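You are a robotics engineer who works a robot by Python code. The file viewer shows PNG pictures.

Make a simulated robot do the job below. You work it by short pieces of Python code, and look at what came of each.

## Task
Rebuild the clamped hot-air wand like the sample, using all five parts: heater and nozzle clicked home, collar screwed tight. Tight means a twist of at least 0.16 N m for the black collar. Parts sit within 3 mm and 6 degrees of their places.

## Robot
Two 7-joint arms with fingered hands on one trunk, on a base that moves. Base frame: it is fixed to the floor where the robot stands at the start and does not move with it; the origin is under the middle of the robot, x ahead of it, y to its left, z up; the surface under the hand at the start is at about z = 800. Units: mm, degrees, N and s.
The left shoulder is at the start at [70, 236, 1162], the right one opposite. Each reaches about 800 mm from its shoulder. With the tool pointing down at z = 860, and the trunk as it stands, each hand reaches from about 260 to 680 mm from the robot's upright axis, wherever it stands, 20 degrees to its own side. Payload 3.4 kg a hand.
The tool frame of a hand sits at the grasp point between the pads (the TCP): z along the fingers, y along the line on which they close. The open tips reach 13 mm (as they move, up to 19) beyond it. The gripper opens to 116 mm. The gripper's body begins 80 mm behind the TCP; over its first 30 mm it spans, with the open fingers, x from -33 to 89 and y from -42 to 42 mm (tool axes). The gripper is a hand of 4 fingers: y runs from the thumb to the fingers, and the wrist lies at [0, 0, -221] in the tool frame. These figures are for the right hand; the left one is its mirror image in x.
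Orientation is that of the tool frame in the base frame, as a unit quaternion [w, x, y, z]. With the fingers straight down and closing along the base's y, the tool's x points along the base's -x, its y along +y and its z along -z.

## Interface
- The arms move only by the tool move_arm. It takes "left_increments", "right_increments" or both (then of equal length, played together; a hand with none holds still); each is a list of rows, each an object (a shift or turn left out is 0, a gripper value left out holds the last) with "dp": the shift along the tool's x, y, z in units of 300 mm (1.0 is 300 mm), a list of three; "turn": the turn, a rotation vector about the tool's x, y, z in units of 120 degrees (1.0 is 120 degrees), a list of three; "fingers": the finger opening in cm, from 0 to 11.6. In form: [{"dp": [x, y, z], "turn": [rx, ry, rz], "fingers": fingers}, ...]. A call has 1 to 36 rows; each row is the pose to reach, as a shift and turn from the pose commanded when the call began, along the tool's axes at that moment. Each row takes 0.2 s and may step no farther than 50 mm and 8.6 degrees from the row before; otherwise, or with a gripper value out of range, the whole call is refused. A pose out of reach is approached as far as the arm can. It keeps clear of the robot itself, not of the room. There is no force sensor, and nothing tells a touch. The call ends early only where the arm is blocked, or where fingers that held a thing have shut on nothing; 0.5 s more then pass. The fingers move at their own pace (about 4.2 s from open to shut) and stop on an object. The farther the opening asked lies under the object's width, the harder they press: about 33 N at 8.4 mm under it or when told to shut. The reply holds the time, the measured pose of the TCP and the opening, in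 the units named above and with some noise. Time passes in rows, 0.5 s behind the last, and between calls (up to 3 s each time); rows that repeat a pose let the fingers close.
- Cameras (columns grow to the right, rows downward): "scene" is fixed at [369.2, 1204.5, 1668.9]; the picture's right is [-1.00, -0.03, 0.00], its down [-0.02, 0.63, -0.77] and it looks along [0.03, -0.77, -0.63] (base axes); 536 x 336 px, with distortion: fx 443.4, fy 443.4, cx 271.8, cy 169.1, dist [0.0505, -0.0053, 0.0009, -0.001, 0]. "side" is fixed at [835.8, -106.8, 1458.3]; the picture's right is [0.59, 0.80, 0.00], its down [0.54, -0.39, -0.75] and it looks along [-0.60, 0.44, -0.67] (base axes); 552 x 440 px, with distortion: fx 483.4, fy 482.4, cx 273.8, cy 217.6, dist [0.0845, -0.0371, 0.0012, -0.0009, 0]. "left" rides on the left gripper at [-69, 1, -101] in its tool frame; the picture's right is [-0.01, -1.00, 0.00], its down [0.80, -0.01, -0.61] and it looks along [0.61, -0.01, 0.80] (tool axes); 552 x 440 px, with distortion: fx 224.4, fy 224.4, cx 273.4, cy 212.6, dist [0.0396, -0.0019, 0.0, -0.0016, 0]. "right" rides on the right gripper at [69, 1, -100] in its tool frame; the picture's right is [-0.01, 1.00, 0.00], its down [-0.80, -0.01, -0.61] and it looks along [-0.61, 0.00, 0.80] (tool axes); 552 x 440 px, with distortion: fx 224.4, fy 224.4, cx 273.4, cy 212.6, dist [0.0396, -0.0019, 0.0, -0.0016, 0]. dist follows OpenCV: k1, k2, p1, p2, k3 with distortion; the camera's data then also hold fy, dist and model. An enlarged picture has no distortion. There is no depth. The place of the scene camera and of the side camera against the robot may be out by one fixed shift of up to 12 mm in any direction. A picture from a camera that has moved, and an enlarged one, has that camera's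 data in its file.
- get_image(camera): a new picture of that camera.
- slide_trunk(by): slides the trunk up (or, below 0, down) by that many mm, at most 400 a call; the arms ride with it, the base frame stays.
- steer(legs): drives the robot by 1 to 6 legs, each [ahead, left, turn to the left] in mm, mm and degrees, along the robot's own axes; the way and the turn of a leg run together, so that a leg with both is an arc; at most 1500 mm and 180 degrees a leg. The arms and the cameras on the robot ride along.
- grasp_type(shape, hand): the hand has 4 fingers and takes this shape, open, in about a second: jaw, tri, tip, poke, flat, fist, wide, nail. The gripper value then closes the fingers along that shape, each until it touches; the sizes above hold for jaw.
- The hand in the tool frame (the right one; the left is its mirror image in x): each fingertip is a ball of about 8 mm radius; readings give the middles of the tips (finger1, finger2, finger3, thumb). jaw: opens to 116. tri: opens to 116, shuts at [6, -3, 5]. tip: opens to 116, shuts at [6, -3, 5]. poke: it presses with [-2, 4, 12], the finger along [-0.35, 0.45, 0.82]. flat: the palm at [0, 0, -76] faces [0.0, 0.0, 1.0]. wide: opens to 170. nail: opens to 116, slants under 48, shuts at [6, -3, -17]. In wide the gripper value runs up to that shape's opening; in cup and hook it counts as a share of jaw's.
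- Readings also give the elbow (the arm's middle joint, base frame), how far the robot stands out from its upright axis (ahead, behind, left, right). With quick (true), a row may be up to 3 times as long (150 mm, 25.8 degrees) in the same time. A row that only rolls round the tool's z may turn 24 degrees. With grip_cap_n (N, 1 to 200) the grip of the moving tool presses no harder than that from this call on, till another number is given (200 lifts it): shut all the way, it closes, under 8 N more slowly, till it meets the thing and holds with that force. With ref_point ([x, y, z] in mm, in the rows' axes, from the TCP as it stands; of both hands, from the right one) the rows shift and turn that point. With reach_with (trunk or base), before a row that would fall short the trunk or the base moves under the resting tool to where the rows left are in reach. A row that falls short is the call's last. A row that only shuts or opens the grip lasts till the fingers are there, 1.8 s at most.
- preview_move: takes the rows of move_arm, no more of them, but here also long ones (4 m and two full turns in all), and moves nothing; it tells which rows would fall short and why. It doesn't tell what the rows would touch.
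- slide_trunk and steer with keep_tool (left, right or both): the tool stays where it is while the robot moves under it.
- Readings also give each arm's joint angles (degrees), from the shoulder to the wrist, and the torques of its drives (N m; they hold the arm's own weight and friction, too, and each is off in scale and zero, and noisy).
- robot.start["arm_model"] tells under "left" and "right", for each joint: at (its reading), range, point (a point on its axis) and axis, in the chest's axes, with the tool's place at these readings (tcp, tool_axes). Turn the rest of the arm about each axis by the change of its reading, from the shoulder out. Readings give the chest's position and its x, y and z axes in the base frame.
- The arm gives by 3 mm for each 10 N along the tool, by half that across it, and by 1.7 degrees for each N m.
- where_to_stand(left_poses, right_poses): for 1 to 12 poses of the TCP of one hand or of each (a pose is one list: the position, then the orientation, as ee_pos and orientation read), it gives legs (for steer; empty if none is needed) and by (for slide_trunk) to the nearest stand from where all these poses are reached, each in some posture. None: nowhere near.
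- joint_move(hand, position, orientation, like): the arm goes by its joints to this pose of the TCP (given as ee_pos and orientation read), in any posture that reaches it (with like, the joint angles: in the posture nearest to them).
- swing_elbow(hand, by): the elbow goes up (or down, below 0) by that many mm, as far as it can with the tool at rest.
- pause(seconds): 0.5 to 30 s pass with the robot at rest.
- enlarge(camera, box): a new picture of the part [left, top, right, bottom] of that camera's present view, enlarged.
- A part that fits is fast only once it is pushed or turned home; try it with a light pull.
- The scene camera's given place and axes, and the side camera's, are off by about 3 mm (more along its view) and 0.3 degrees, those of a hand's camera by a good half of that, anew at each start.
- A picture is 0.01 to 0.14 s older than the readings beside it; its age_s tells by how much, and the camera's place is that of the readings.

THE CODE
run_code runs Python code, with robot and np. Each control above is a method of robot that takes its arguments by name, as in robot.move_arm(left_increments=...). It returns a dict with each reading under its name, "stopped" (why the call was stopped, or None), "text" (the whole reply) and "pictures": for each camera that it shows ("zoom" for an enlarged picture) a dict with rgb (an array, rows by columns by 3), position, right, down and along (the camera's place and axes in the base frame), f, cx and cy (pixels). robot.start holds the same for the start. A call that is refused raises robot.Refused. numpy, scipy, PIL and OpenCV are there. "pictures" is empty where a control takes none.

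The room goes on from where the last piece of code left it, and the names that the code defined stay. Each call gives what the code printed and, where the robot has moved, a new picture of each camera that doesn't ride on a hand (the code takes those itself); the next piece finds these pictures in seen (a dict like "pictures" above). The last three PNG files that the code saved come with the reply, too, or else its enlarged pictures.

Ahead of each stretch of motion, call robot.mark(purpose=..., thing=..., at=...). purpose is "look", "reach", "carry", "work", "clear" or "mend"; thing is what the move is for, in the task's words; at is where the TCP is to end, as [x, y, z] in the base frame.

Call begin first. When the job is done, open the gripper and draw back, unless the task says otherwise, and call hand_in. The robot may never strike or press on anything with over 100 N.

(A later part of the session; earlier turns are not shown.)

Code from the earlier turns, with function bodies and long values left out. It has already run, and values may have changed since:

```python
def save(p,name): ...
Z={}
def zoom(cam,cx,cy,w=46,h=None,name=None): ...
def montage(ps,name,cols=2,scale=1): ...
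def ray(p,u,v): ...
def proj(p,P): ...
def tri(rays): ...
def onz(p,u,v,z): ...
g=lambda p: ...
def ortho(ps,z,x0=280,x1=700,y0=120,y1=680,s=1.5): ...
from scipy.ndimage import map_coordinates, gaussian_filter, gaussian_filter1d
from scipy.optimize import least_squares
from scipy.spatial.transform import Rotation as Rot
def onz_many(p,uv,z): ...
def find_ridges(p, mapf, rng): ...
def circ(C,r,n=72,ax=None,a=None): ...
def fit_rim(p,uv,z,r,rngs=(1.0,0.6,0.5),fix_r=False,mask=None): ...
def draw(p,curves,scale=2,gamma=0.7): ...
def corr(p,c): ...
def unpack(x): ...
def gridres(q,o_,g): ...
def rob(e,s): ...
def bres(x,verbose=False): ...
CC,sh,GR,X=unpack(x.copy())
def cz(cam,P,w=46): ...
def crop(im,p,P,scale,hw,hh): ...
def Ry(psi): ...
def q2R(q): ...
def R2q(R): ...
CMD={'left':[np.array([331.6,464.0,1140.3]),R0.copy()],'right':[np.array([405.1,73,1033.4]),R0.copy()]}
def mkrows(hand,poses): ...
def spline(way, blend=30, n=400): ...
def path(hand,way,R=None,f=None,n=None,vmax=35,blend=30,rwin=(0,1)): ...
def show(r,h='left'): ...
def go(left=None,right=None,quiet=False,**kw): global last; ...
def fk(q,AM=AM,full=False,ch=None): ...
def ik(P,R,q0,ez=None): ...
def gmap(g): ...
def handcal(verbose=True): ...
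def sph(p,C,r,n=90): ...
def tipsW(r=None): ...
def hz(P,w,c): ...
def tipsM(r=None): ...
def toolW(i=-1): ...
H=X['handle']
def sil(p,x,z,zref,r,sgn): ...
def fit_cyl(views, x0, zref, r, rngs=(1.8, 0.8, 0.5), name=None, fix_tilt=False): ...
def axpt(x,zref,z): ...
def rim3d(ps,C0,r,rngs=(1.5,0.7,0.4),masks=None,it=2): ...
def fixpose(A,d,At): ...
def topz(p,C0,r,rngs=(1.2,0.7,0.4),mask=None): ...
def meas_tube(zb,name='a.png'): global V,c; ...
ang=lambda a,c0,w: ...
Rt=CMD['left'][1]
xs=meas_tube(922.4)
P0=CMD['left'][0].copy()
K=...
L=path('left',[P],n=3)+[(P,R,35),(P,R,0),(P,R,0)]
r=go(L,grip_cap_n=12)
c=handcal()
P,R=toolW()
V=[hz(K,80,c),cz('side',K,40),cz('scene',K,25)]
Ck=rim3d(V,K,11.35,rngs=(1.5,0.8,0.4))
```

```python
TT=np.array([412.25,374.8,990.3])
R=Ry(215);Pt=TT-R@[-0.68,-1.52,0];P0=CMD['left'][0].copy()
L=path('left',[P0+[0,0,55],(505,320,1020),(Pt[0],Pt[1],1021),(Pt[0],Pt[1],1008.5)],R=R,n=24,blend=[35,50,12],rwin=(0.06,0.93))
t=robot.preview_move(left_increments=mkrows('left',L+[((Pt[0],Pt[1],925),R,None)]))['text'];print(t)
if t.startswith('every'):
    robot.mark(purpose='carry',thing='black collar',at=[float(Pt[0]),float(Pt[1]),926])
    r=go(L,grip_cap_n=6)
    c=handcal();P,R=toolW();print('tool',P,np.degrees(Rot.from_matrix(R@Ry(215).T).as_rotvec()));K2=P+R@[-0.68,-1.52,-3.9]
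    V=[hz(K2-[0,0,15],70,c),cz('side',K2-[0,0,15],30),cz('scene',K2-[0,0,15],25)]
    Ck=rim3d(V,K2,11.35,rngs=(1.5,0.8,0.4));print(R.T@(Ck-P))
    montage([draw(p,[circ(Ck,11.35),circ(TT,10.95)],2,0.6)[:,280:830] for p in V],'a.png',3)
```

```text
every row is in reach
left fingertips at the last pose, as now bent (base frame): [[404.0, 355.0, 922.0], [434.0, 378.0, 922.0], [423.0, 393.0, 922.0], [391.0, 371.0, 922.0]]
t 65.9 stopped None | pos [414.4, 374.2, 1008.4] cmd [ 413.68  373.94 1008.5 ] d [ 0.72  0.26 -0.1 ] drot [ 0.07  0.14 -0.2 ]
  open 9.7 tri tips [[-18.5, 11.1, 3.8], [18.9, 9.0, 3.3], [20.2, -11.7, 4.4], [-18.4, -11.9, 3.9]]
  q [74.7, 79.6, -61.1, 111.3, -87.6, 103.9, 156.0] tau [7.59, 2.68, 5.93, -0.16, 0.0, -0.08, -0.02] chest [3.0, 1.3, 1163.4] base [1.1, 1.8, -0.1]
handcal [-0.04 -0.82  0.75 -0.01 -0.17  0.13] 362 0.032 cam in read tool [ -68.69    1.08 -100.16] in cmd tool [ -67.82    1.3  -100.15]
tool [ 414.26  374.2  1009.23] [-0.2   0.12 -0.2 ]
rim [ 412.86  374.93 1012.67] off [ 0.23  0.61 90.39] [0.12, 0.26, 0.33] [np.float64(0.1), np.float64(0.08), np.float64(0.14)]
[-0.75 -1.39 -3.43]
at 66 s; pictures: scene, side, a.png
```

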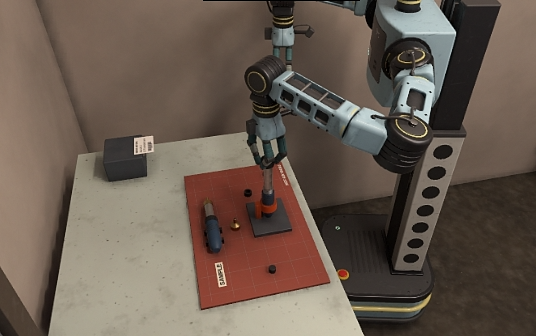

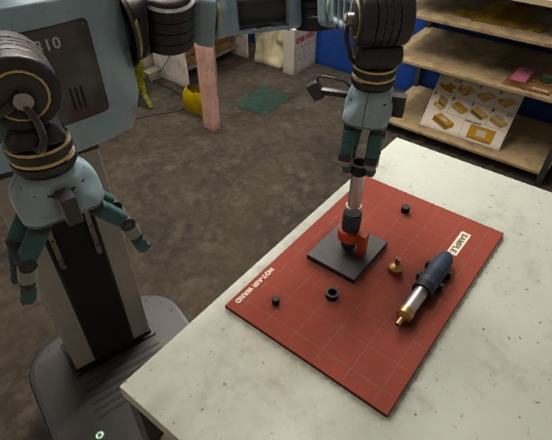

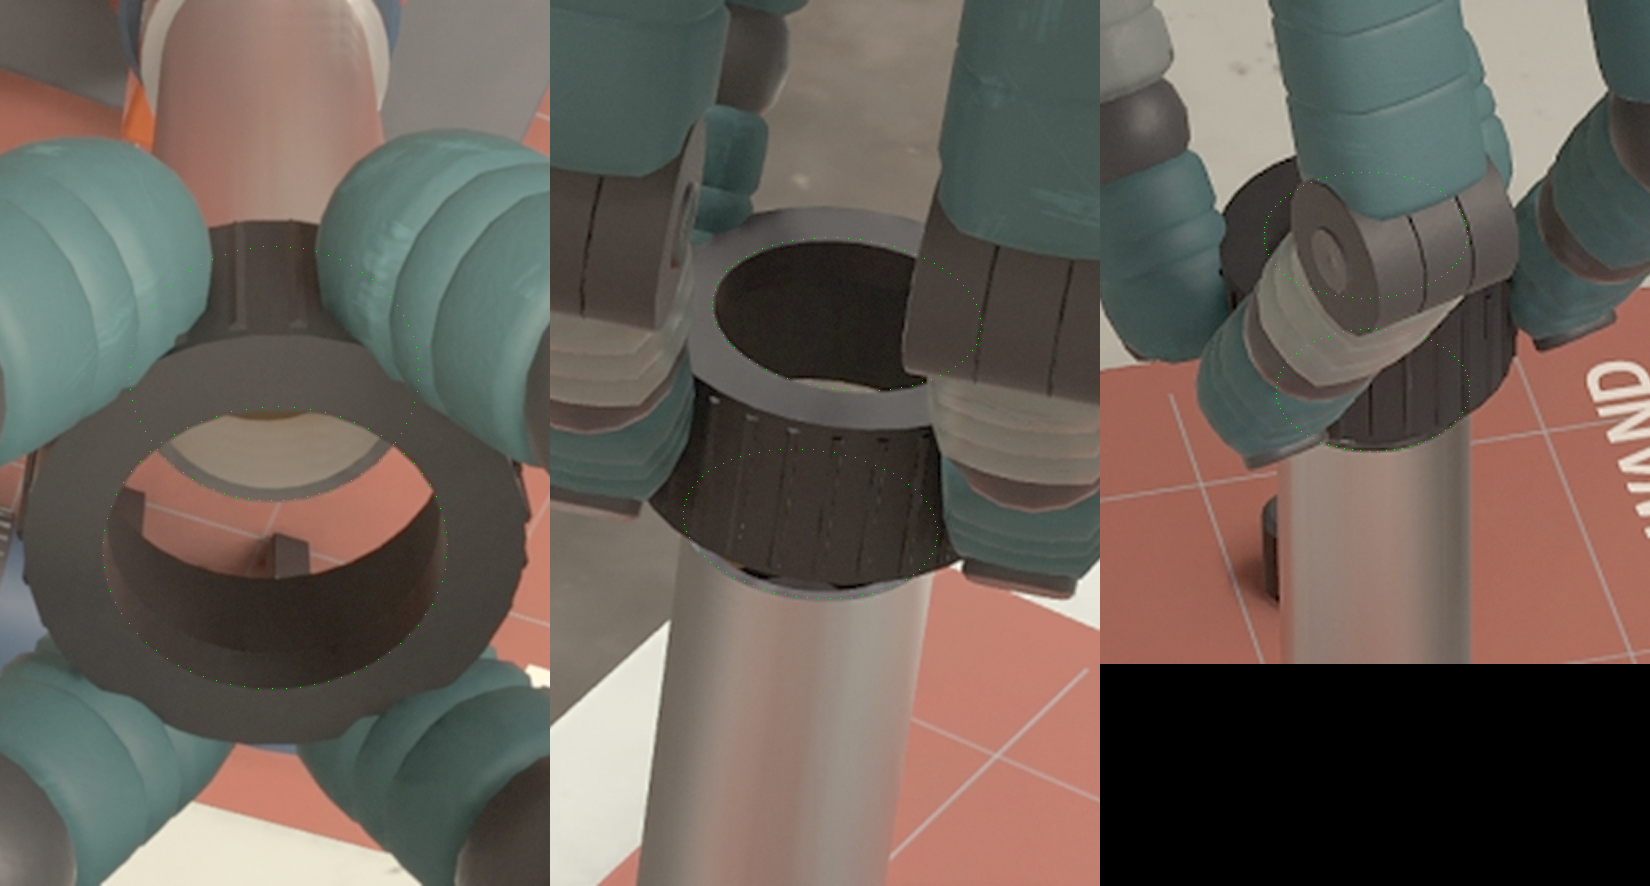

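```python
def circ_fit(ps,C0,rads,tilt0=(0,0),rngs=(0.9,0.5,0.35),fix_tilt=False,thr=0.15,masks=None):
    x=np.r_[C0,tilt0].astype(float)
    for rng in rngs:
        E=[];ss=np.arange(-rng,rng+1e-6,0.03);ax=np.array([x[3],x[4],1]);ax/=np.linalg.norm(ax)
        for k,p in enumerate(ps):
            im=gaussian_filter(255*(p['rgb']/255.)**0.6,(0.6,0.6,0));h,w=im.shape[:2]
            for rr in rads:
                for u in circ([0,0,0],1,90,ax=ax):
                    if masks is not None and masks[k] is not None and not masks[k](np.degrees(np.arctan2(u[1],u[0]))):continue
                    q=proj(p,x[:3]+(rr+ss)[:,None]*u)
                    if q.min()<1 or q[:,0].max()>w-2 or q[:,1].max()>h-2: continue
                    pr=np.array([map_coordinates(im[...,c_],[q[:,1],q[:,0]],order=1) for c_ in range(3)])
                    gr=np.linalg.norm(gaussian_filter1d(pr,3,axis=1,order=1,mode='nearest'),axis=0);m=np.argmax(gr)
                    if 2<m<len(ss)-3 and gr[m]>thr*3:E.append((k,rr,*ray(p,*q[m])))
        o=np.array([e[2] for e in E]);d=np.array([e[3] for e in E]);K_=np.array([e[0] for e in E]);rr=np.array([e[1] for e in E])
        def f(x):
            n=np.array([x[3],x[4],1]);t=((x[:3]-o)@n)/(d@n);return np.r_[np.linalg.norm(o+t[:,None]*d-x[:3],axis=1)-rr,np.repeat(x[3:],50)*(100 if fix_tilt else 0.01)]
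        x=least_squares(f,x,loss='cauchy',f_scale=0.3 if rng>0.6 else 0.1,x_scale=[1,1,1,.05,.05]).x
    e=f(x)[:len(K_)]
    print('circle',x[:3],'off',x[:3]-H,'tilt',np.degrees(x[3:]),[(int((K_==k).sum()),round(float(np.median(abs(e[K_==k]))),2)) for k in range(len(ps))])
    return x
xk=circ_fit(V[:2],Ck,[11.35,16.7])
xt=circ_fit(V[:2],TT,[10.95,9.55],fix_tilt=True,masks=[lambda a:ang(a,35,50),lambda a:ang(a,-60,35)],rngs=(0.5,0.35))
P0=CMD['left'][0].copy();d=np.array([TT[0],TT[1],994.8])-xk[:3];print(d)
r=go(path('left',[P0+d],n=4))
c=handcal();P,R=toolW();print('tool',P);K2=P+R@[-0.75,-1.4,-3.5]
V=[hz(K2-[0,0,5],60,c),cz('side',K2-[0,0,15],30),cz('scene',K2-[0,0,15],25)]
xk=circ_fit(V[:2],K2,[11.35,16.7])
xt=fit_cyl([(V[0],930,945),(V[1],930,970),(V[2],930,965)],TT[:2],990.3,10.95,rngs=(1,0.6,0.5),fix_tilt=True)
montage([draw(p,[circ(xk[:3],11.35),circ(TT,10.95)],2,0.6)[:,280:830] for p in V],'a.png',3)
```

```text
circle [ 413.08  375.03 1012.47] off [ 0.45  0.71 90.19] tilt [0.05 0.83] [(172, 0.06), (133, 0.07)]
circle [412.54 374.95 990.07] off [-0.09  0.63 67.79] tilt [-0. -0.] [(50, 0.06), (34, 0.06)]
[ -0.83  -0.23 -17.67]
t 67.4 stopped None | pos [411.5, 374.5, 991.1] cmd [412.85 373.72 990.83] d [-1.35  0.78  0.27] drot [ 0.07  0.14 -0.2 ]
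  open 10.3 tri tips [[-19.0, 10.4, 2.6], [18.9, 9.0, 3.3], [20.2, -11.7, 4.4], [-19.6, -11.1, 4.0]]
  q [72.6, 80.6, -62.1, 112.4, -88.6, 101.0, 155.9] tau [6.89, 1.94, 5.9, -0.56, -0.08, -0.09, 0.03] chest [2.9, 1.3, 1163.4] base [1.1, 1.8, -0.1]
handcal [-0.22 -0.26  0.28  0.02 -0.18  0.11] 348 0.029 cam in read tool [-67.98   2.36 -99.89] in cmd tool [ -68.51    0.96 -100.24]
tool [412.7  373.82 991.66]
circle [411.53 374.61 995.06] off [-1.1   0.29 72.78] tilt [0.04 1.7 ] [(166, 0.07), (128, 0.07)]
axis at z=990.3 [412.23 374.97] off [-0.39  0.64] tilt deg [ 0. -0.] r 10.97 [(49, 0.28), (48, 0.01), (48, 0.06)]
at 67 s; pictures: scene, side, a.png
```

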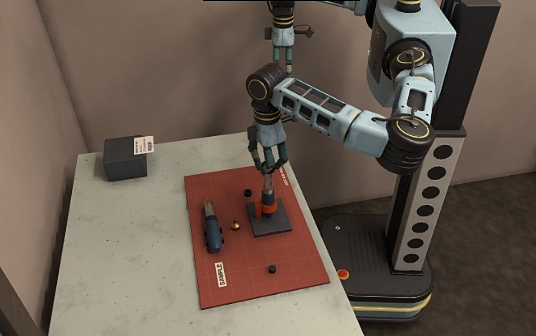

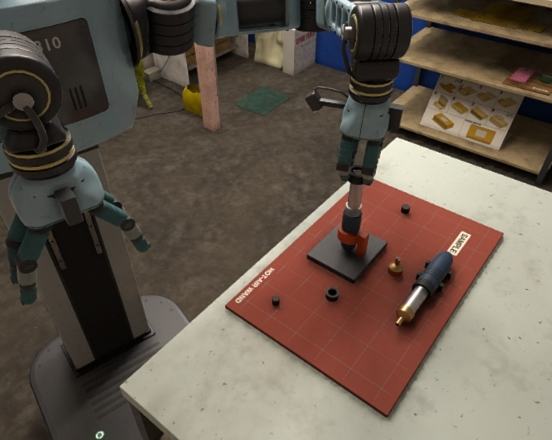

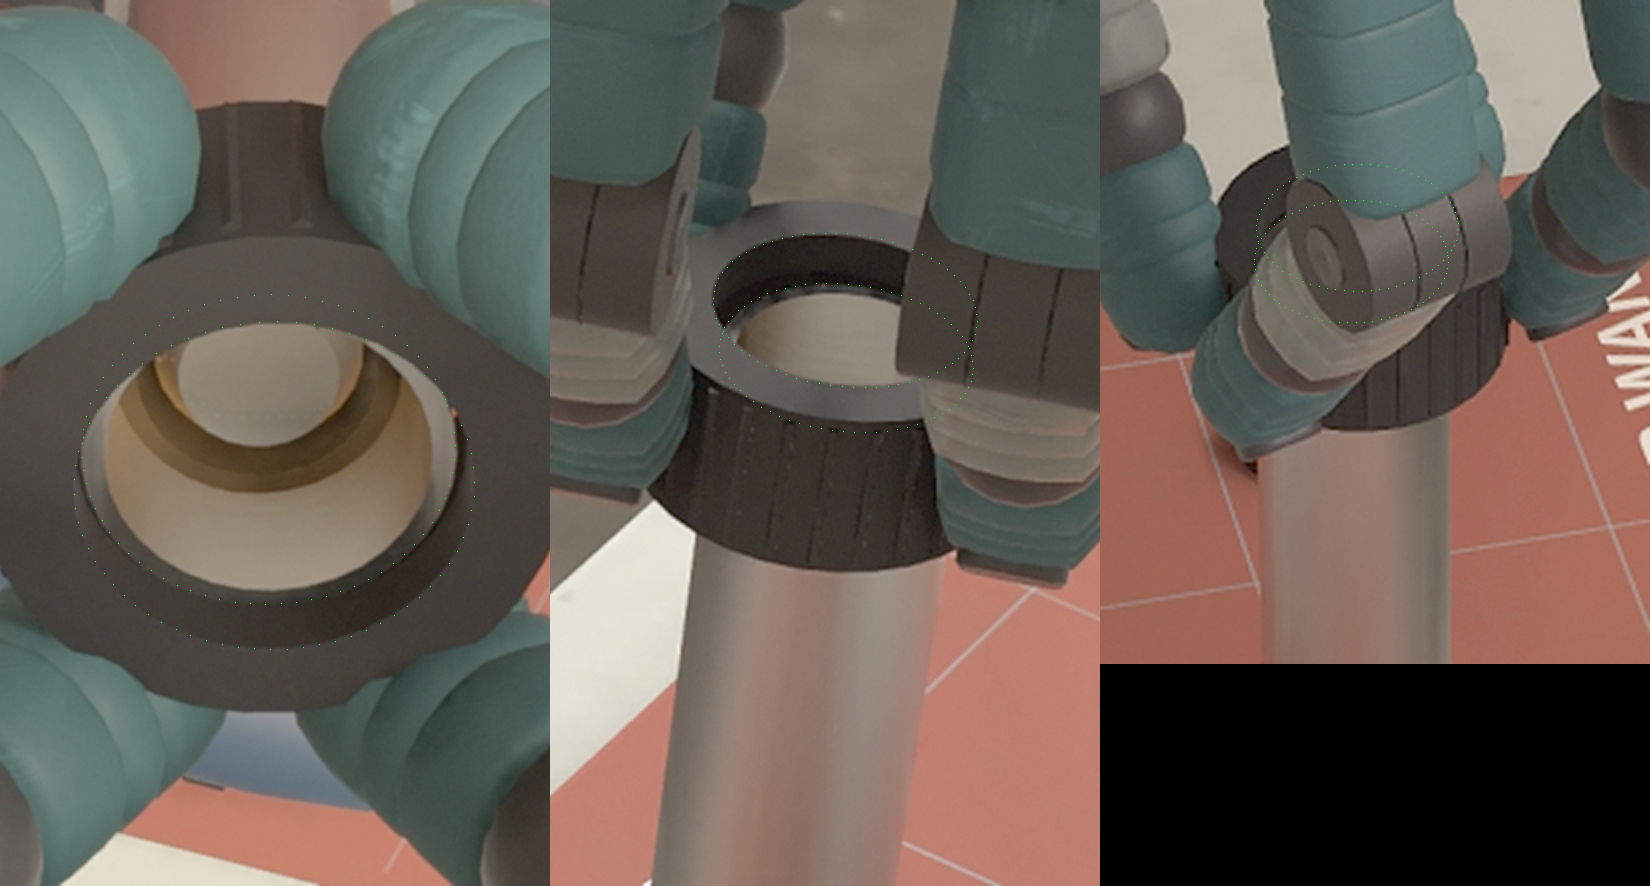

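```python
P0=CMD['left'][0].copy();Rk=CMD['left'][1]
r=go([(P0+[0.6,0.25,-dz],Rk,None) for dz in (0.2,0.8,2,4,7,10)])
def meas_collar(off=(-0.75,-1.4,-3.5),K2=None,rngs=(1.5,0.9,0.5,0.35),views=(0,1),tube=True):
    global c,V,xk
    c=handcal();P,R=toolW();print('tool',P,'tool-cmd',P-CMD['left'][0],'rot',np.degrees(Rot.from_matrix(R@CMD['left'][1].T).as_rotvec()))
    if K2 is None:K2=P+R@np.array(off)
    V=[hz(K2+[0,0,5],70,c),cz('side',K2,30),cz('scene',K2,25)]
    az=[np.degrees(np.arctan2(*(p['position']-K2)[1::-1])) for p in V]
    xk=circ_fit([V[i] for i in views],K2,[11.35,16.7],rngs=rngs,masks=[(lambda a,i=i:ang(a,az[i],100)) for i in views]);print('in tool',R.T@(xk[:3]-P))
    ax=np.array([xk[3],xk[4],1]);ax/=np.linalg.norm(ax)
    montage([draw(p,[circ(xk[:3],11.35,ax=ax),circ(xk[:3],16.7,ax=ax),circ(xk[:3]-16*ax,16.7,ax=ax)],2,0.55)[:,280:830] for p in V],'a.png',3)
meas_collar()
```

```text
t 69.2 stopped None | pos [414.0, 373.2, 985.6] cmd [413.45 373.97 980.83] d [ 0.55 -0.77  4.77] drot [ 0.1  -0.33 -0.09]
  open 11.0 tri tips [[-18.5, 9.9, 2.6], [19.0, 7.6, 2.9], [20.2, -11.7, 4.4], [-18.5, -12.3, 4.3]]
  q [71.9, 80.8, -62.3, 112.3, -89.2, 99.9, 155.7] tau [2.61, 2.42, 1.55, 0.16, 0.32, 0.35, 0.01] chest [1.4, 0.6, 1162.8] base [1.1, 1.8, -0.1]
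handcal [ 1.14 -0.63  0.14  0.02 -0.16  0.12] 347 0.024 cam in read tool [ -68.46    0.44 -101.23] in cmd tool [ -69.03    1.1  -105.61]
tool [413.57 373.77 987.42] tool-cmd [ 0.13 -0.2   6.59] rot [-0.17 -0.26 -0.17]
circle [412.62 375.45 990.72] off [-0.01  1.13 68.45] tilt [ 0.82 -2.33] [(56, 0.17), (33, 0.13)]
in tool [ 0.18 -1.91 -3.31]
at 69 s; pictures: scene, side, a.png
```

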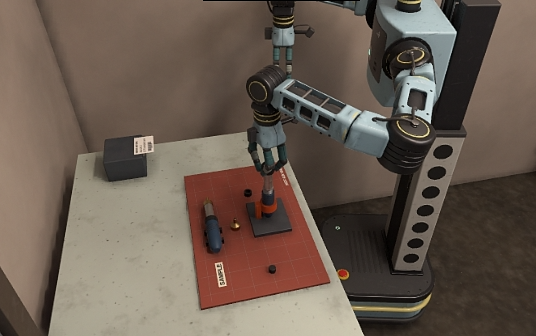

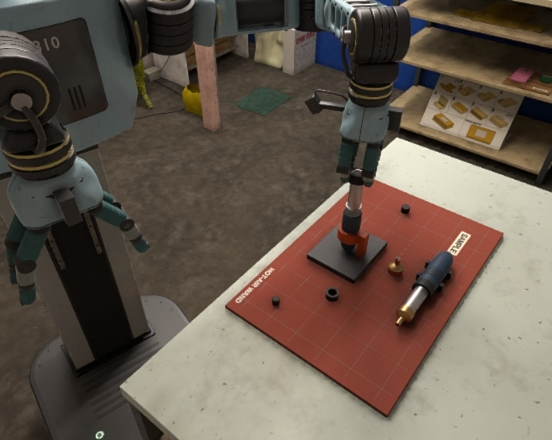

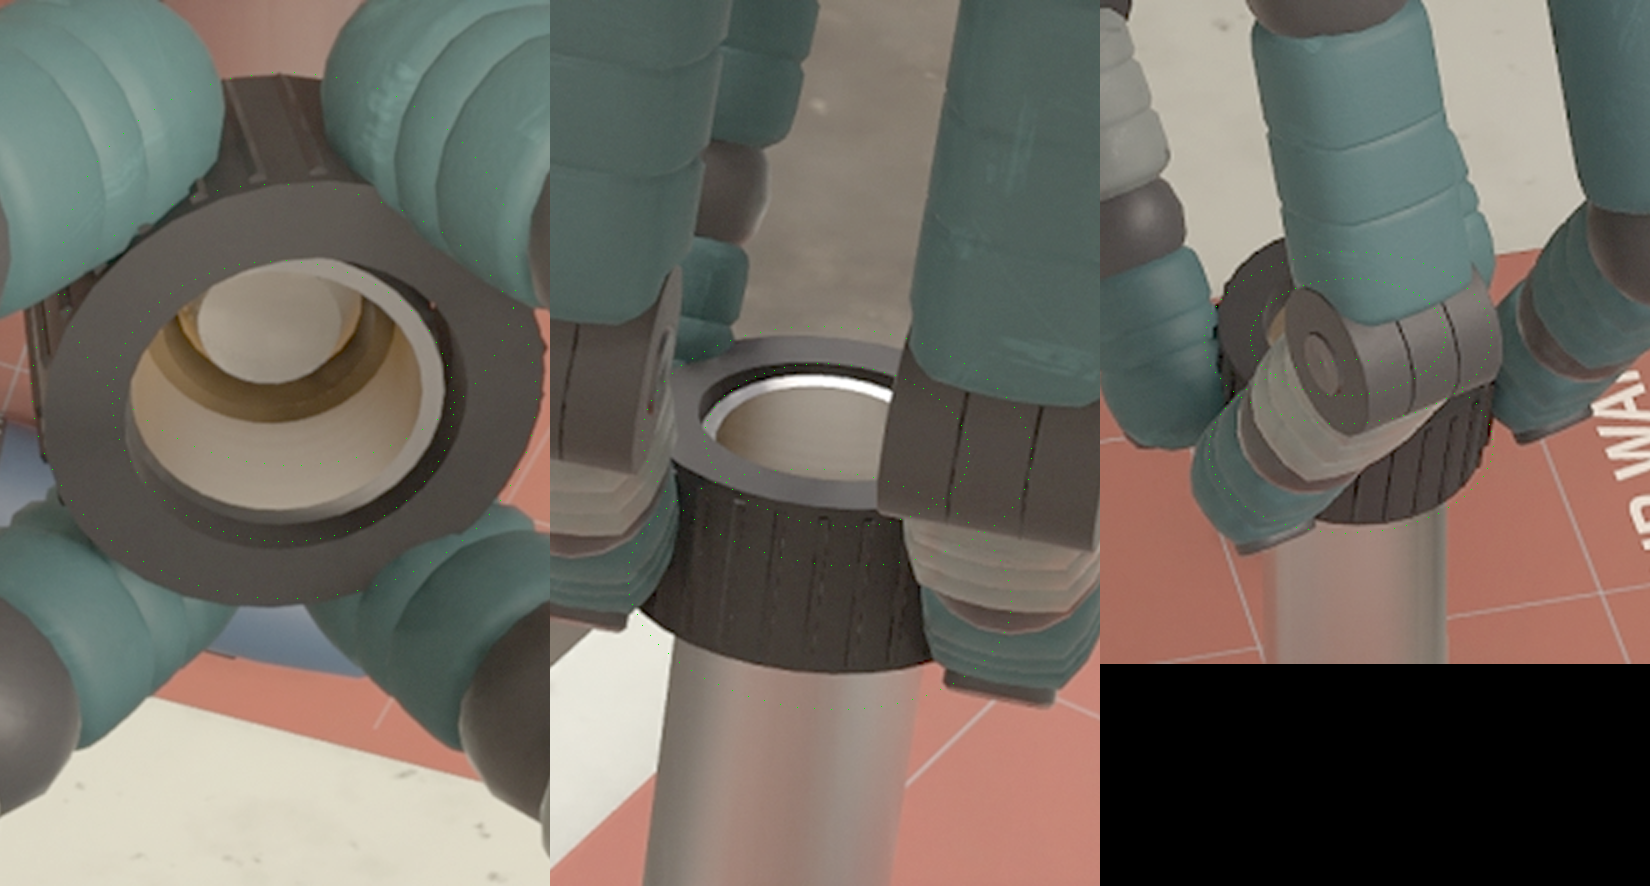

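```python
def ov(x,extra=[]):
    ax=np.array([x[3],x[4],1]);ax/=np.linalg.norm(ax)
    montage([draw(p,[circ(x[:3],11.35,ax=ax),circ(x[:3],16.7,ax=ax),circ(x[:3]-16*ax,16.7,ax=ax)]+extra,2,0.55)[:,280:830] for p in V],'a.png',3)
x0=np.array([411.8,375.6,992.2]);best=None
xk=circ_fit(V[:2],x0,[16.7],tilt0=(-0.1,0.13),rngs=(1.8,1.2,0.8,0.5))
xk=circ_fit(V[:2],xk[:3],[16.7,11.35],tilt0=xk[3:],rngs=(0.6,0.4,0.35))
xt=circ_fit(V[:2],TT,[9.55],fix_tilt=True,masks=[lambda a:ang(a,70,80),lambda a:ang(a,150,50)],rngs=(0.7,0.5,0.35))
xt2=fit_cyl([(V[1],950,968),(V[2],945,965)],TT[:2],990.3,10.95,rngs=(1,0.6,0.5),fix_tilt=True)
ov(xk,[circ(xt[:3],9.55)])
```

```text
circle [411.28 375.74 992.27] off [-1.35  1.42 70.  ] tilt [-6.65  6.83] [(87, 0.07), (52, 0.1)]
circle [411.28 375.72 992.31] off [-1.34  1.4  70.04] tilt [-6.77  6.74] [(173, 0.05), (121, 0.07)]
circle [412.38 374.86 990.19] off [-0.24  0.54 67.91] tilt [-0.  0.] [(40, 0.04), (25, 0.12)]
axis at z=990.3 [412.25 374.72] off [-0.37  0.4 ] tilt deg [ 0. -0.] r 10.97 [(50, 0.02), (50, 0.02)]
at 69 s; pictures: a.png
```

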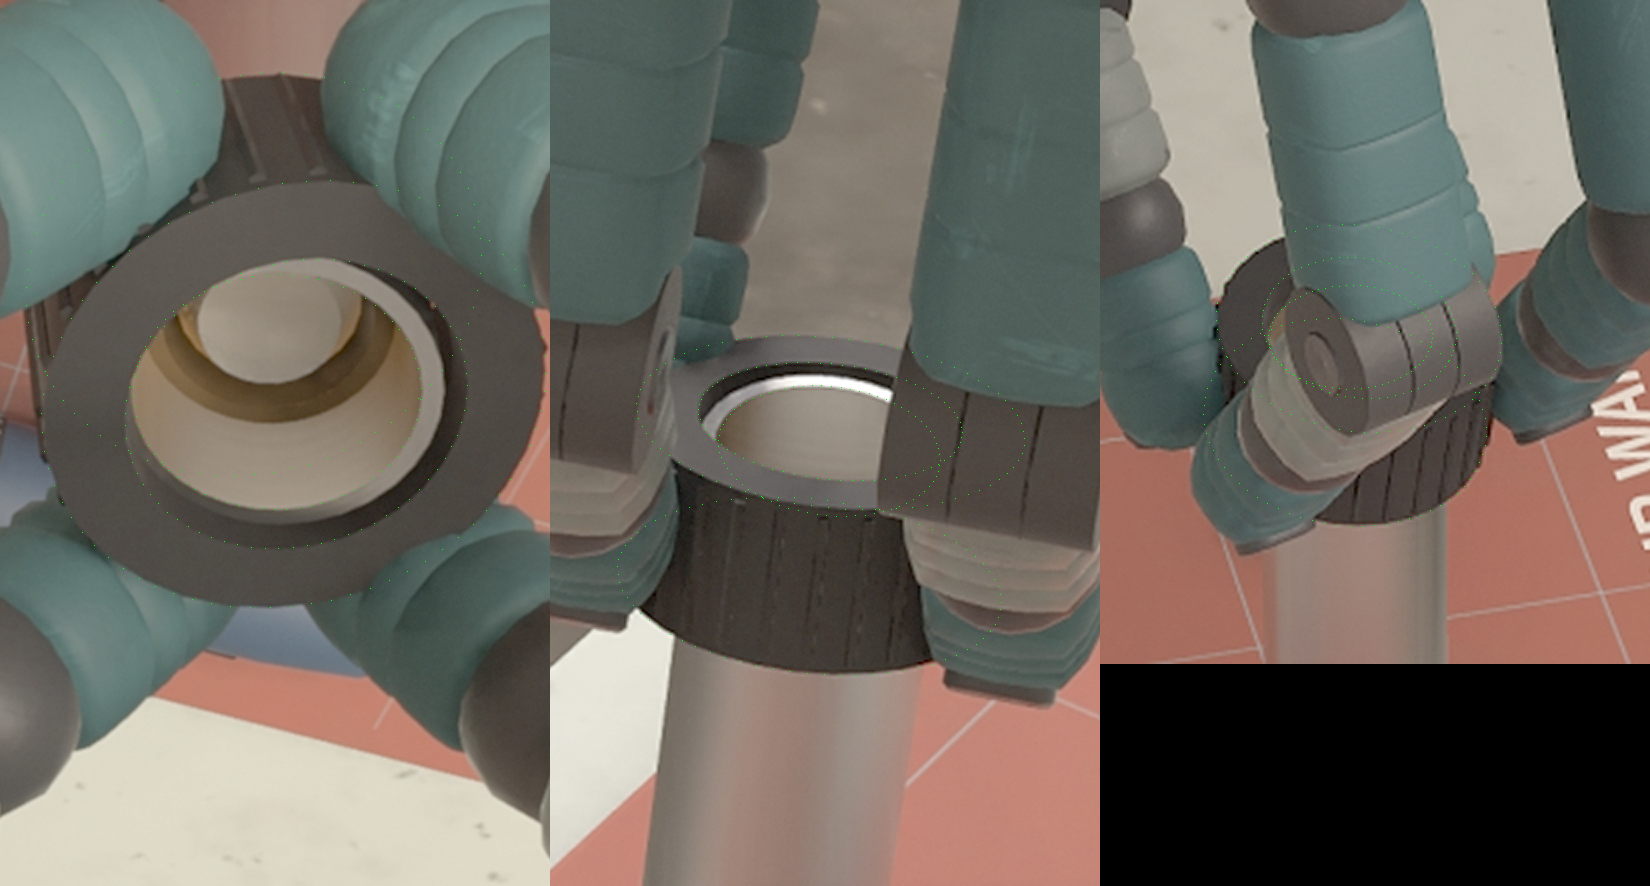

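```python
robot.mark(purpose='mend',thing='black collar',at=[413.8,373.6,988.8])
P0=CMD['left'][0].copy()
r=go([(P0+[0,0,3],Rk,None),(P0+[0.1,-0.1,6],Rk,None),(P0+[0.35,-0.35,8],Rk,None)])
c=handcal();P,R=toolW();print('tool',P,P-CMD['left'][0]);K2=P+R@[-0.75,-1.8,-4.4]
V=[hz(K2+[0,0,5],70,c),cz('side',K2,30),cz('scene',K2,25)]
xk=circ_fit(V[:2],K2,[16.7],tilt0=(-0.06,0.06),rngs=(1.8,1.2,0.8,0.5))
xk=circ_fit(V[:2],xk[:3],[16.7,11.35],tilt0=xk[3:],rngs=(0.6,0.4,0.35));print('in tool',R.T@(xk[:3]-P))
xt2=fit_cyl([(V[1],950,968),(V[2],945,965)],TT[:2],990.3,10.95,rngs=(1,0.6,0.5),fix_tilt=True)
ov(xk)
```

```text
t 70.5 stopped None | pos [413.5, 373.6, 988.9] cmd [413.8  373.62 988.83] d [-0.3  -0.02  0.07] drot [ 0.04  0.25 -0.31]
  open 10.3 tri tips [[-19.3, 11.2, 3.6], [19.7, 8.8, 4.5], [19.5, -11.3, 2.7], [-18.6, -11.0, 4.2]]
  q [72.3, 80.5, -62.0, 112.1, -88.8, 100.8, 155.8] tau [7.64, 2.31, 5.88, -0.08, -0.04, -0.03, 0.02] chest [2.3, 2.2, 1164.4] base [1.1, 1.8, -0.1]
handcal [-0.52 -0.96 -0.4  -0.   -0.22  0.11] 346 0.028 cam in read tool [ -68.27    1.   -100.38] in cmd tool [ -68.21    0.79 -100.66]
tool [413.81 374.01 990.08] [0.01 0.4  1.24]
circle [412.45 374.91 993.87] off [-0.17  0.59 71.59] tilt [-1.77  2.15] [(88, 0.1), (58, 0.11)]
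circle [412.47 374.9  993.88] off [-0.16  0.58 71.6 ] tilt [-1.95  2.  ] [(169, 0.07), (125, 0.05)]
in tool [-0.61 -1.49 -3.8 ]
axis at z=990.3 [412.34 374.71] off [-0.29  0.39] tilt deg [-0.  0.] r 10.96 [(50, 0.02), (50, 0.02)]
at 70 s; pictures: scene, side, a.png
```

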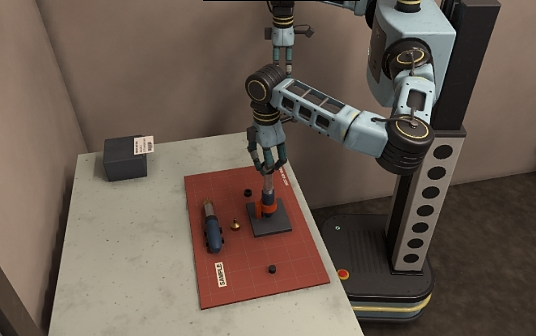

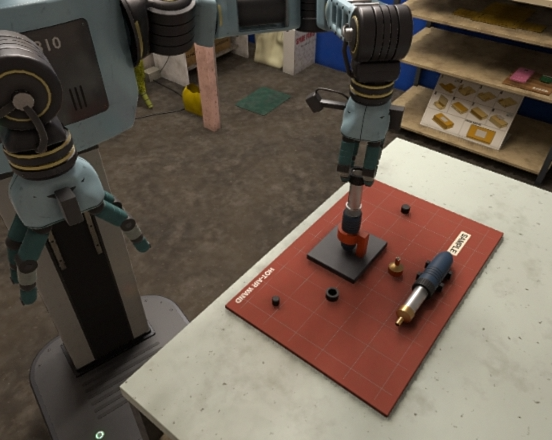

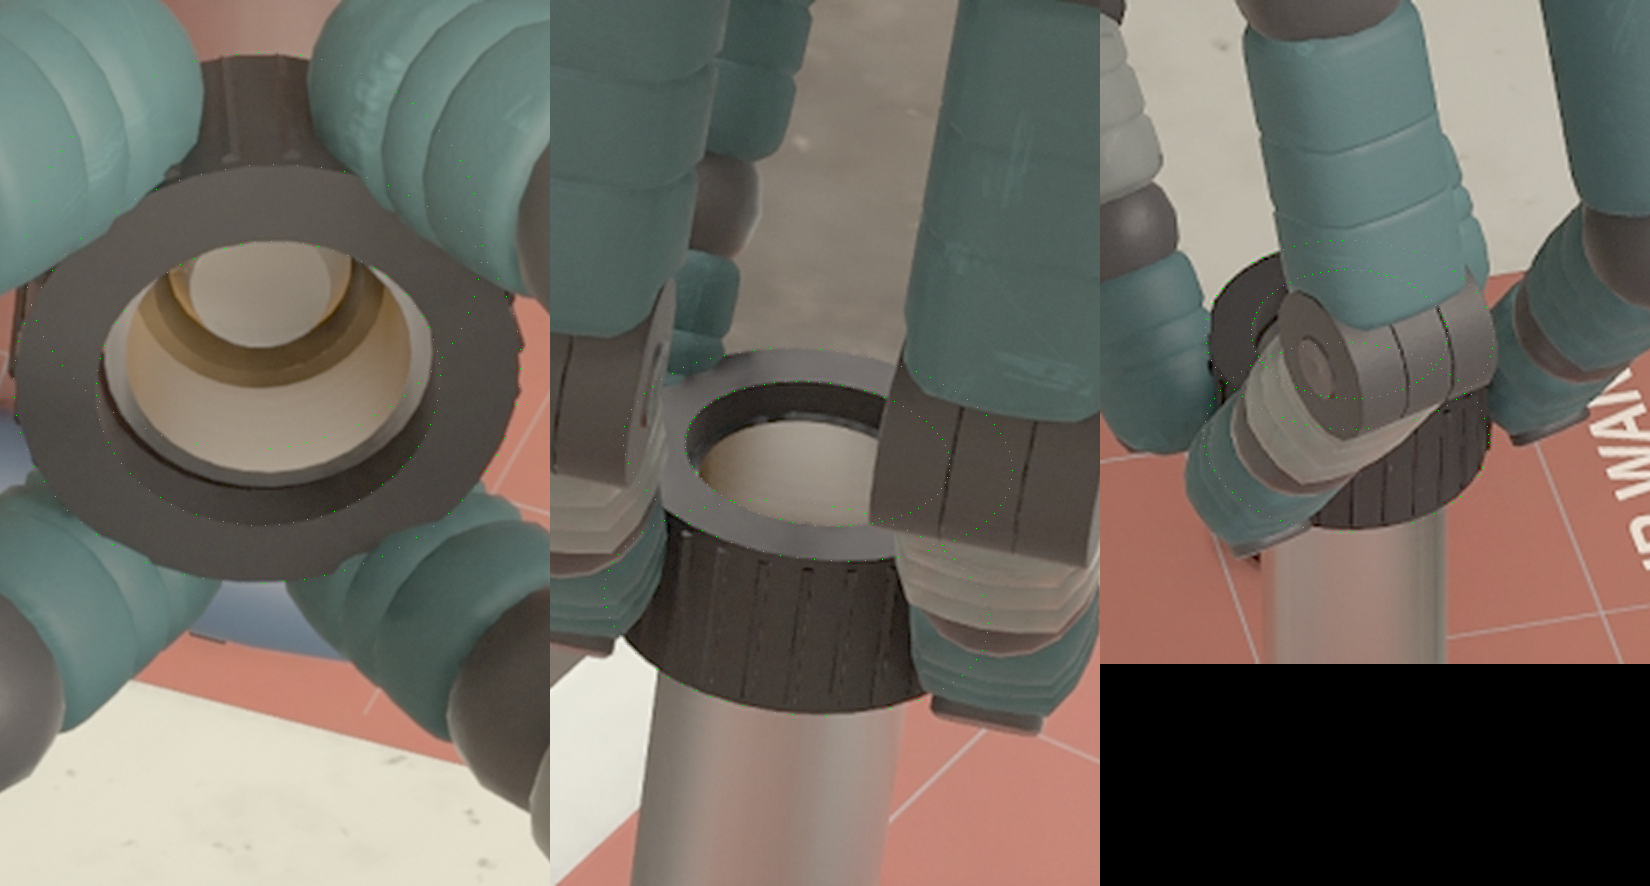

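```python
A=xk[:3]-[0,0,3]
P,R=fixpose(A,[xk[3]*0.6,xk[4]*0.6,1],A+[-0.05,0.1,-5.5]);print(P)
r=go(path('left',[P],R=R,n=5))
def meas_collar(off=(-0.65,-1.5,-3.8),tilt0=(0,0),zt=(950,965)):
    global c,V,xk,xt2
    c=handcal();P,R=toolW();print('tool',P,'tool-cmd',P-CMD['left'][0],'rot',np.degrees(Rot.from_matrix(R@CMD['left'][1].T).as_rotvec()));K2=P+R@np.array(off)
    V=[hz(K2+[0,0,5],70,c),cz('side',K2,30),cz('scene',K2,25)]
    az=[np.degrees(np.arctan2(*(p['position']-K2)[1::-1])) for p in V];mk=[(lambda a,i=i:ang(a,az[i],115)) for i in range(2)]
    xk=circ_fit(V[:2],K2,[16.7],tilt0=tilt0,rngs=(1.8,1.2,0.8,0.5),masks=mk)
    xk=circ_fit(V[:2],xk[:3],[16.7,11.35],tilt0=xk[3:],rngs=(0.5,0.4,0.3),masks=mk);print('in tool',R.T@(xk[:3]-P))
    if zt:xt2=fit_cyl([(V[1],*zt),(V[2],*zt)],TT[:2],990.3,10.95,rngs=(1,0.6,0.5),fix_tilt=True)
    ov(xk)
meas_collar()
```

```text
[413.71 373.76 983.28]
t 72.1 stopped None | pos [413.7, 373.2, 982.7] cmd [413.71 373.76 983.28] d [-0.01 -0.56 -0.58] drot [0.09 0.07 0.17]
  open 10.2 tri tips [[-19.3, 11.2, 3.6], [19.7, 8.8, 4.5], [18.6, -10.8, 4.4], [-19.4, -11.6, 3.4]]
  q [72.0, 79.3, -62.6, 111.8, -90.0, 101.8, 156.9] tau [7.51, 2.46, 5.93, -0.24, -0.02, -0.05, 0.0] chest [2.4, 2.2, 1164.4] base [1.1, 1.8, -0.1]
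handcal [-1.11 -0.19  0.57 -0.05 -0.22  0.08] 336 0.031 cam in read tool [ -68.41    0.87 -101.21] in cmd tool [ -68.71    1.75 -100.66]
tool [413.8  373.43 984.62] tool-cmd [ 0.09 -0.33  1.34] rot [-0.24 -0.01  0.2 ]
circle [412.83 374.57 988.17] off [ 0.2   0.25 65.89] tilt [-2.35  0.49] [(55, 0.16), (38, 0.09)]
circle [412.56 374.46 988.44] off [-0.07  0.14 66.16] tilt [-1.38 -0.3 ] [(103, 0.07), (75, 0.06)]
in tool [-0.45 -1.65 -3.77]
axis at z=990.3 [412.22 374.87] off [-0.41  0.55] tilt deg [0. 0.] r 10.99 [(50, 0.02), (50, 0.06)]
at 72 s; pictures: scene, side, a.png
```

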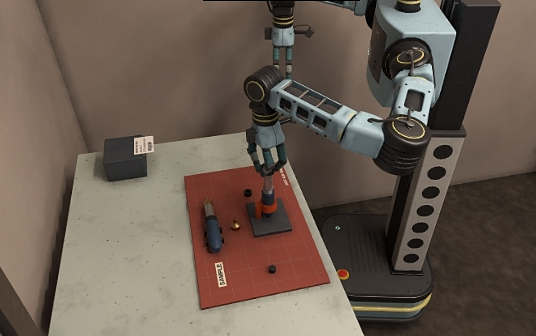

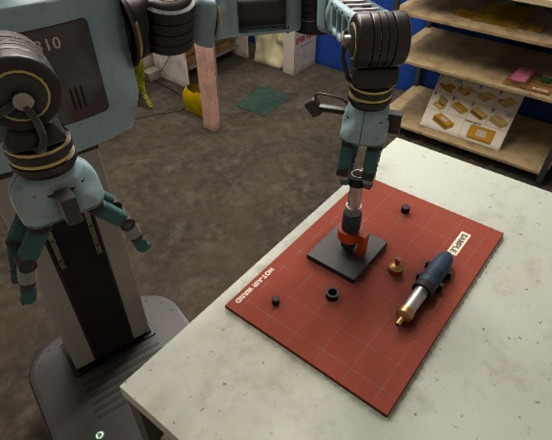

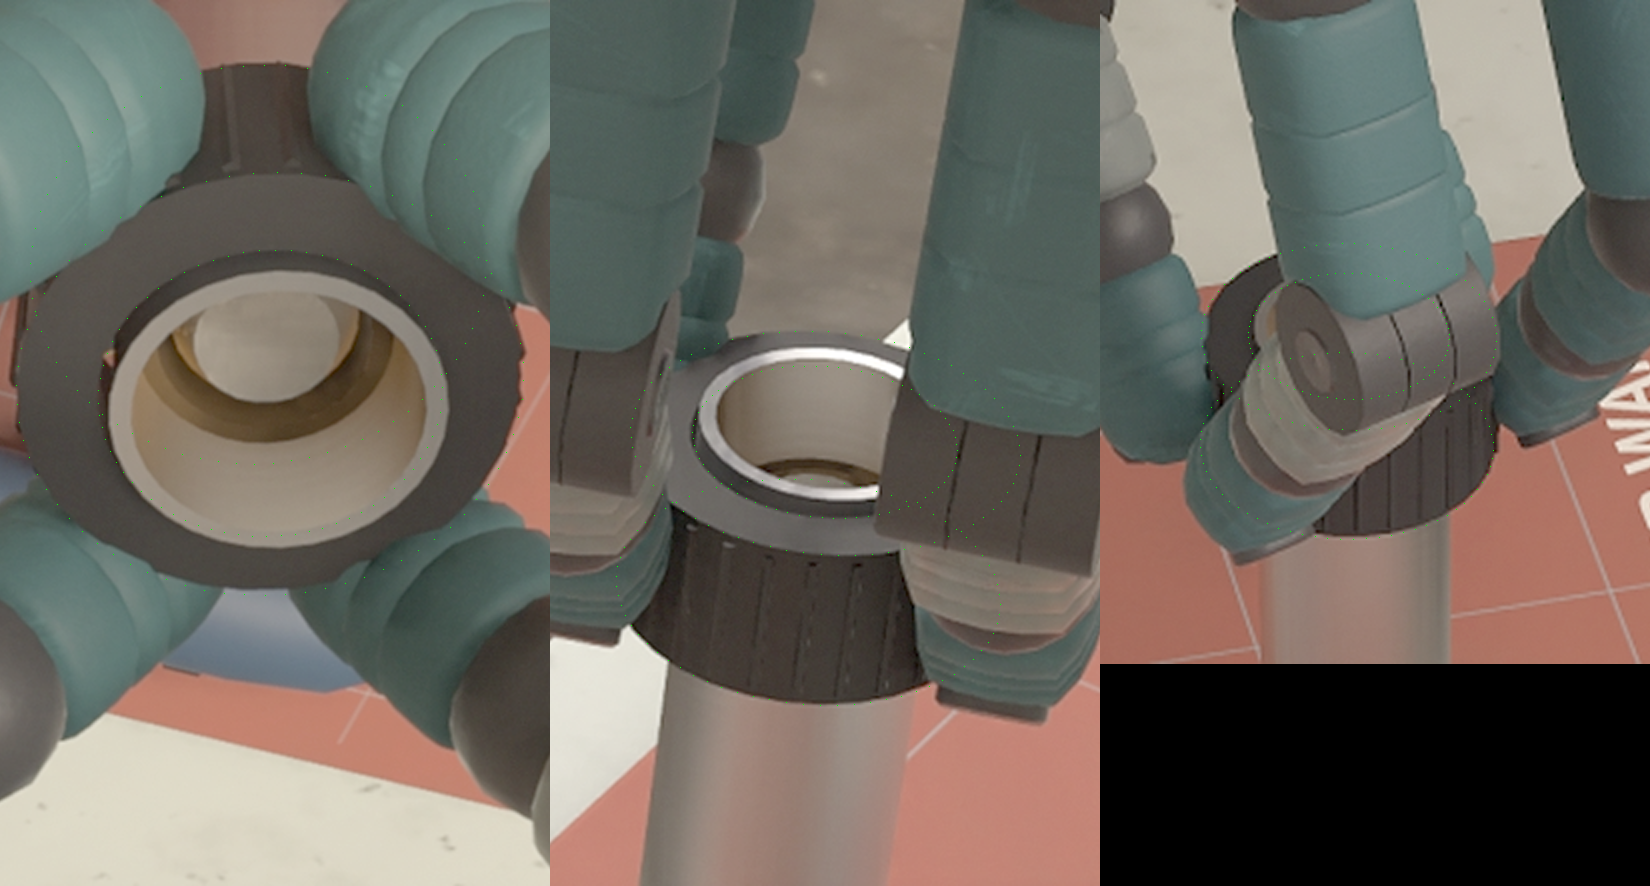

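```python
robot.mark(purpose='carry',thing='black collar',at=[413.7,373.8,925])
A=xk[:3]-[0,0,8]
P,R=fixpose(A,[xk[3]*0.6,0,1],[H[0]-0.2,H[1]+0.25,933.5]);print(P)
r=go(path('left',[P],R=R,n=8))
meas_collar(off=(-0.5,-1.6,-3.8),zt=None)
ph=hz(H+[0,0,45],90,c)
xt2=fit_cyl([(ph,950,985),(V[1],948,965)],TT[:2],960,10.95,rngs=(1,0.6,0.5),fix_tilt=True)
montage([ph],'b.png',1)
```

```text
[413.62 373.87 936.33]
t 74.4 stopped None | pos [413.2, 375.4, 935.8] cmd [413.62 373.87 936.33] d [-0.42  1.53 -0.53] drot [-0.08 -0.21  0.03]
  open 10.2 tri tips [[-19.3, 11.2, 3.6], [19.7, 8.8, 4.5], [19.7, -11.2, 2.8], [-19.4, -11.6, 3.4]]
  q [66.8, 79.9, -65.5, 111.8, -93.3, 94.9, 156.1] tau [7.1, 3.61, 5.97, 0.1, -0.02, -0.04, 0.01] chest [2.4, 2.2, 1164.4] base [1.1, 1.8, -0.1]
handcal [-0.46  0.08 -0.28  0.   -0.24  0.17] 316 0.032 cam in read tool [ -68.73    1.84 -100.96] in cmd tool [ -68.41    0.08 -100.24]
tool [413.5  374.84 937.45] tool-cmd [-0.12  0.96  1.12] rot [-0.36 -0.28  0.16]
circle [412.95 376.38 940.69] off [ 0.32  2.06 18.41] tilt [-4.37 -0.15] [(55, 0.2), (35, 0.08)]
circle [412.94 376.08 940.97] off [ 0.31  1.76 18.7 ] tilt [-4.53 -0.55] [(91, 0.13), (67, 0.1)]
in tool [ 0.2  -1.44 -3.49]
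axis at z=960.0 [412.   375.01] off [-0.63  0.69] tilt deg [-0. -0.] r 10.98 [(50, 0.05), (50, 0.06)]
at 74 s; pictures: scene, side, a.png, b.png
```

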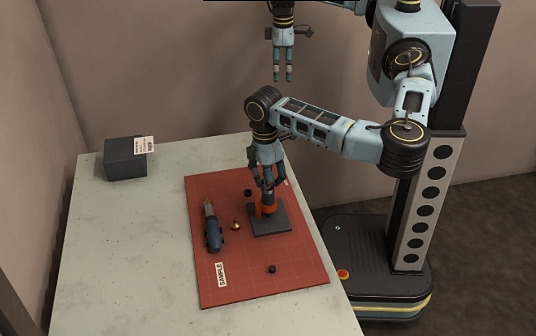

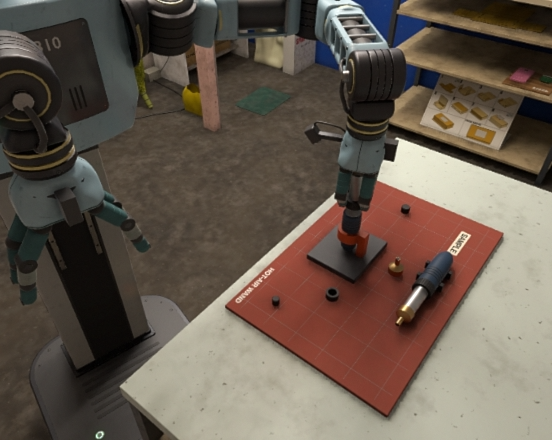

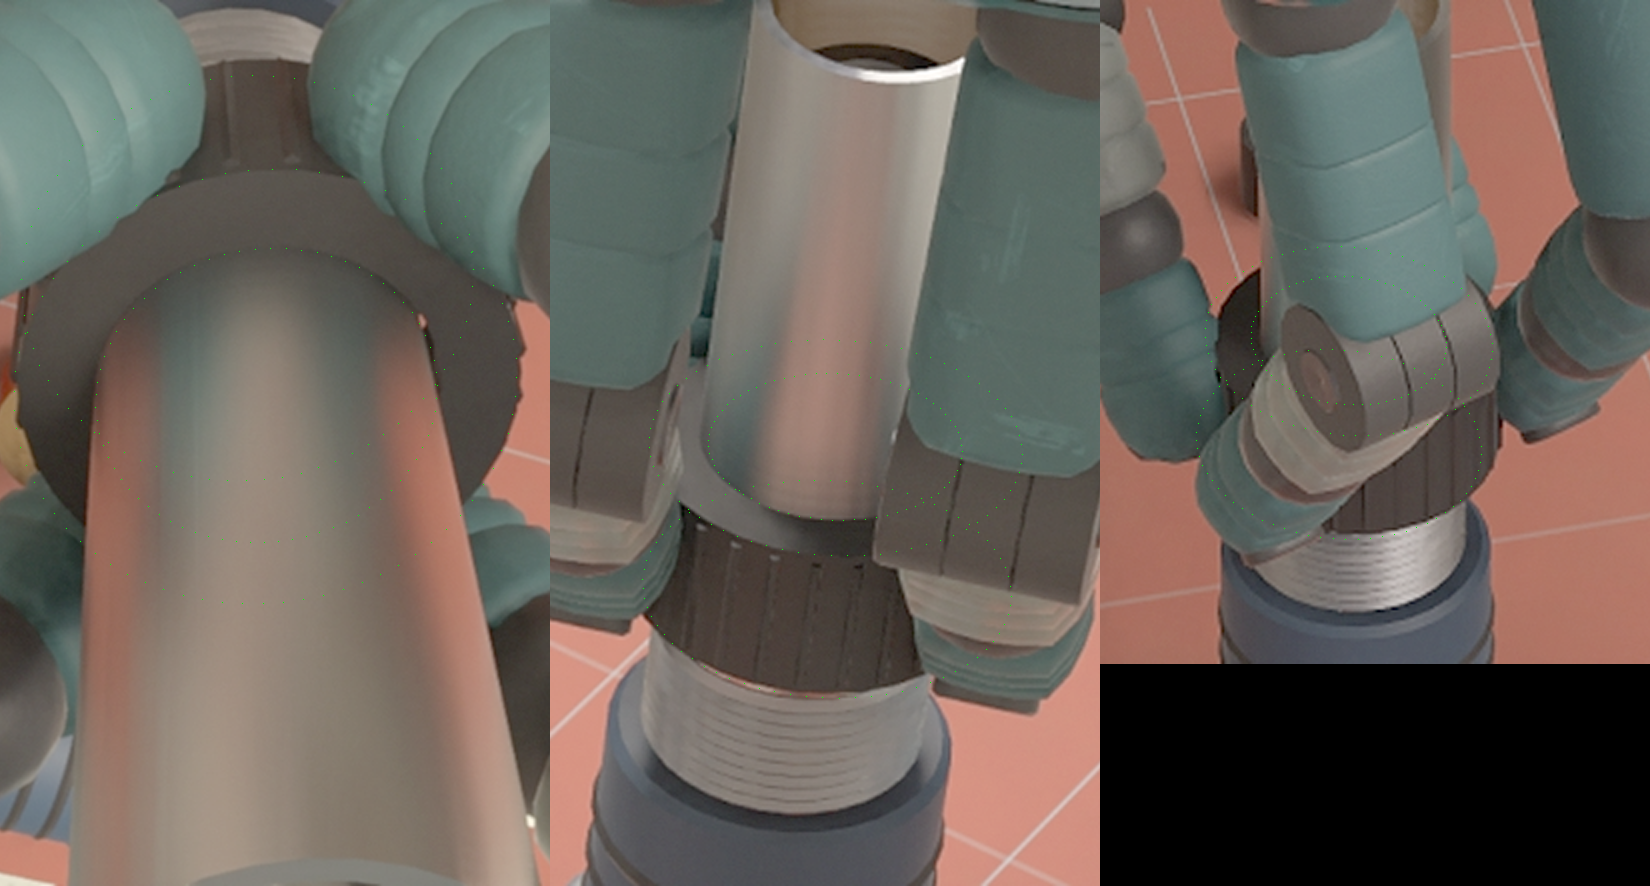

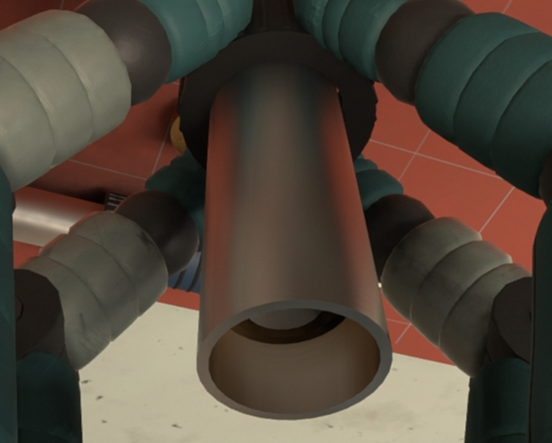

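```python
def body_fit(ps,x0,circs,rngs=(0.9,0.5,0.35),fix_tilt=False,thr=0.3,quiet=False,skipteal=True):
    # circs: (r,dz,halfangle about the direction to the camera)
    x=np.array(x0,float)
    for rng in rngs:
        E=[];ss=np.arange(-rng,rng+1e-6,0.03);ax=np.array([x[3],x[4],1]);ax/=np.linalg.norm(ax)
        for k,p in enumerate(ps):
            im=gaussian_filter(255*(p['rgb']/255.)**0.6,(0.6,0.6,0));h,w=im.shape[:2]
            az=np.degrees(np.arctan2(*(p['position']-x[:3])[1::-1]))
            for rr,dz,ha in circs:
                for u in circ([0,0,0],1,120,ax=ax):
                    if not ang(np.degrees(np.arctan2(u[1],u[0])),az,ha):continue
                    q=proj(p,x[:3]+dz*ax+(rr+ss)[:,None]*u)
                    if q.min()<1 or q[:,0].max()>w-2 or q[:,1].max()>h-2: continue
                    pr=np.array([map_coordinates(im[...,c_],[q[:,1],q[:,0]],order=1) for c_ in range(3)])
                    if skipteal and (pr[1]-pr[0]).max()>12:continue
                    gr=np.linalg.norm(gaussian_filter1d(pr,3,axis=1,order=1,mode='nearest'),axis=0);m=np.argmax(gr)
                    if 2<m<len(ss)-3 and gr[m]>thr:E.append((k,rr,dz,*ray(p,*q[m])))
        o=np.array([e[3] for e in E]);d=np.array([e[4] for e in E]);K_=np.array([e[0] for e in E]);rr=np.array([e[1] for e in E]);dz=np.array([e[2] for e in E])
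        def f(x):
            n=np.array([x[3],x[4],1]);n/=np.linalg.norm(n);C=x[:3]+dz[:,None]*n;t=((C-o)@n)/(d@n)
            return np.r_[np.linalg.norm(o+t[:,None]*d-C,axis=1)-rr,np.repeat(x[3:],50)*(100 if fix_tilt else 0.01)]
        x=least_squares(f,x,loss='cauchy',f_scale=0.3 if rng>0.6 else 0.1,x_scale=[1,1,1,.05,.05]).x
    e=f(x)[:len(K_)]
    if not quiet:print('body',x[:3],'off',x[:3]-H,'tilt',np.degrees(x[3:]),[(int((K_==k).sum()),round(float(np.median(abs(e[K_==k]))),2) if (K_==k).any() else None) for k in range(len(ps))])
    return x
COL=[(16.7,0,100),(11.35,0,60),(16.7,-16,70)]
# check the model on the pictures of the collar lying on the mat
xx=body_fit([corr(Z['sd_collar'],CC['side']),corr(Z['sc_collar'],CC['scene'])],np.r_[X['collar'],0,0],COL);print(xx[:3]-X['collar'])
P,R=toolW()
xk=body_fit(V,np.r_[P+R@[-0.5,-1.6,-3.8],0,0],COL);print('in tool',R.T@(xk[:3]-P));ov(xk)
xt=circ_fit([ph],[412,375,990.3],[10.95,9.55],fix_tilt=True)
```

```text
body [627.31 248.05 826.38] off [ 214.68 -126.27  -95.9 ] tilt [0.09 0.09] [(154, 0.05), (153, 0.08)]
[0.09 0.02 0.2 ]
body [412.17 375.65 941.37] off [-0.46  1.32 19.09] tilt [0.03 0.16] [(84, 0.12), (110, 0.09), (82, 0.13)]
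in tool [-0.68 -1.54 -3.86]
circle [411.95 374.94 990.5 ] off [-0.68  0.61 68.22] tilt [0. 0.] [(178, 0.04)]
at 74 s; pictures: a.png
```

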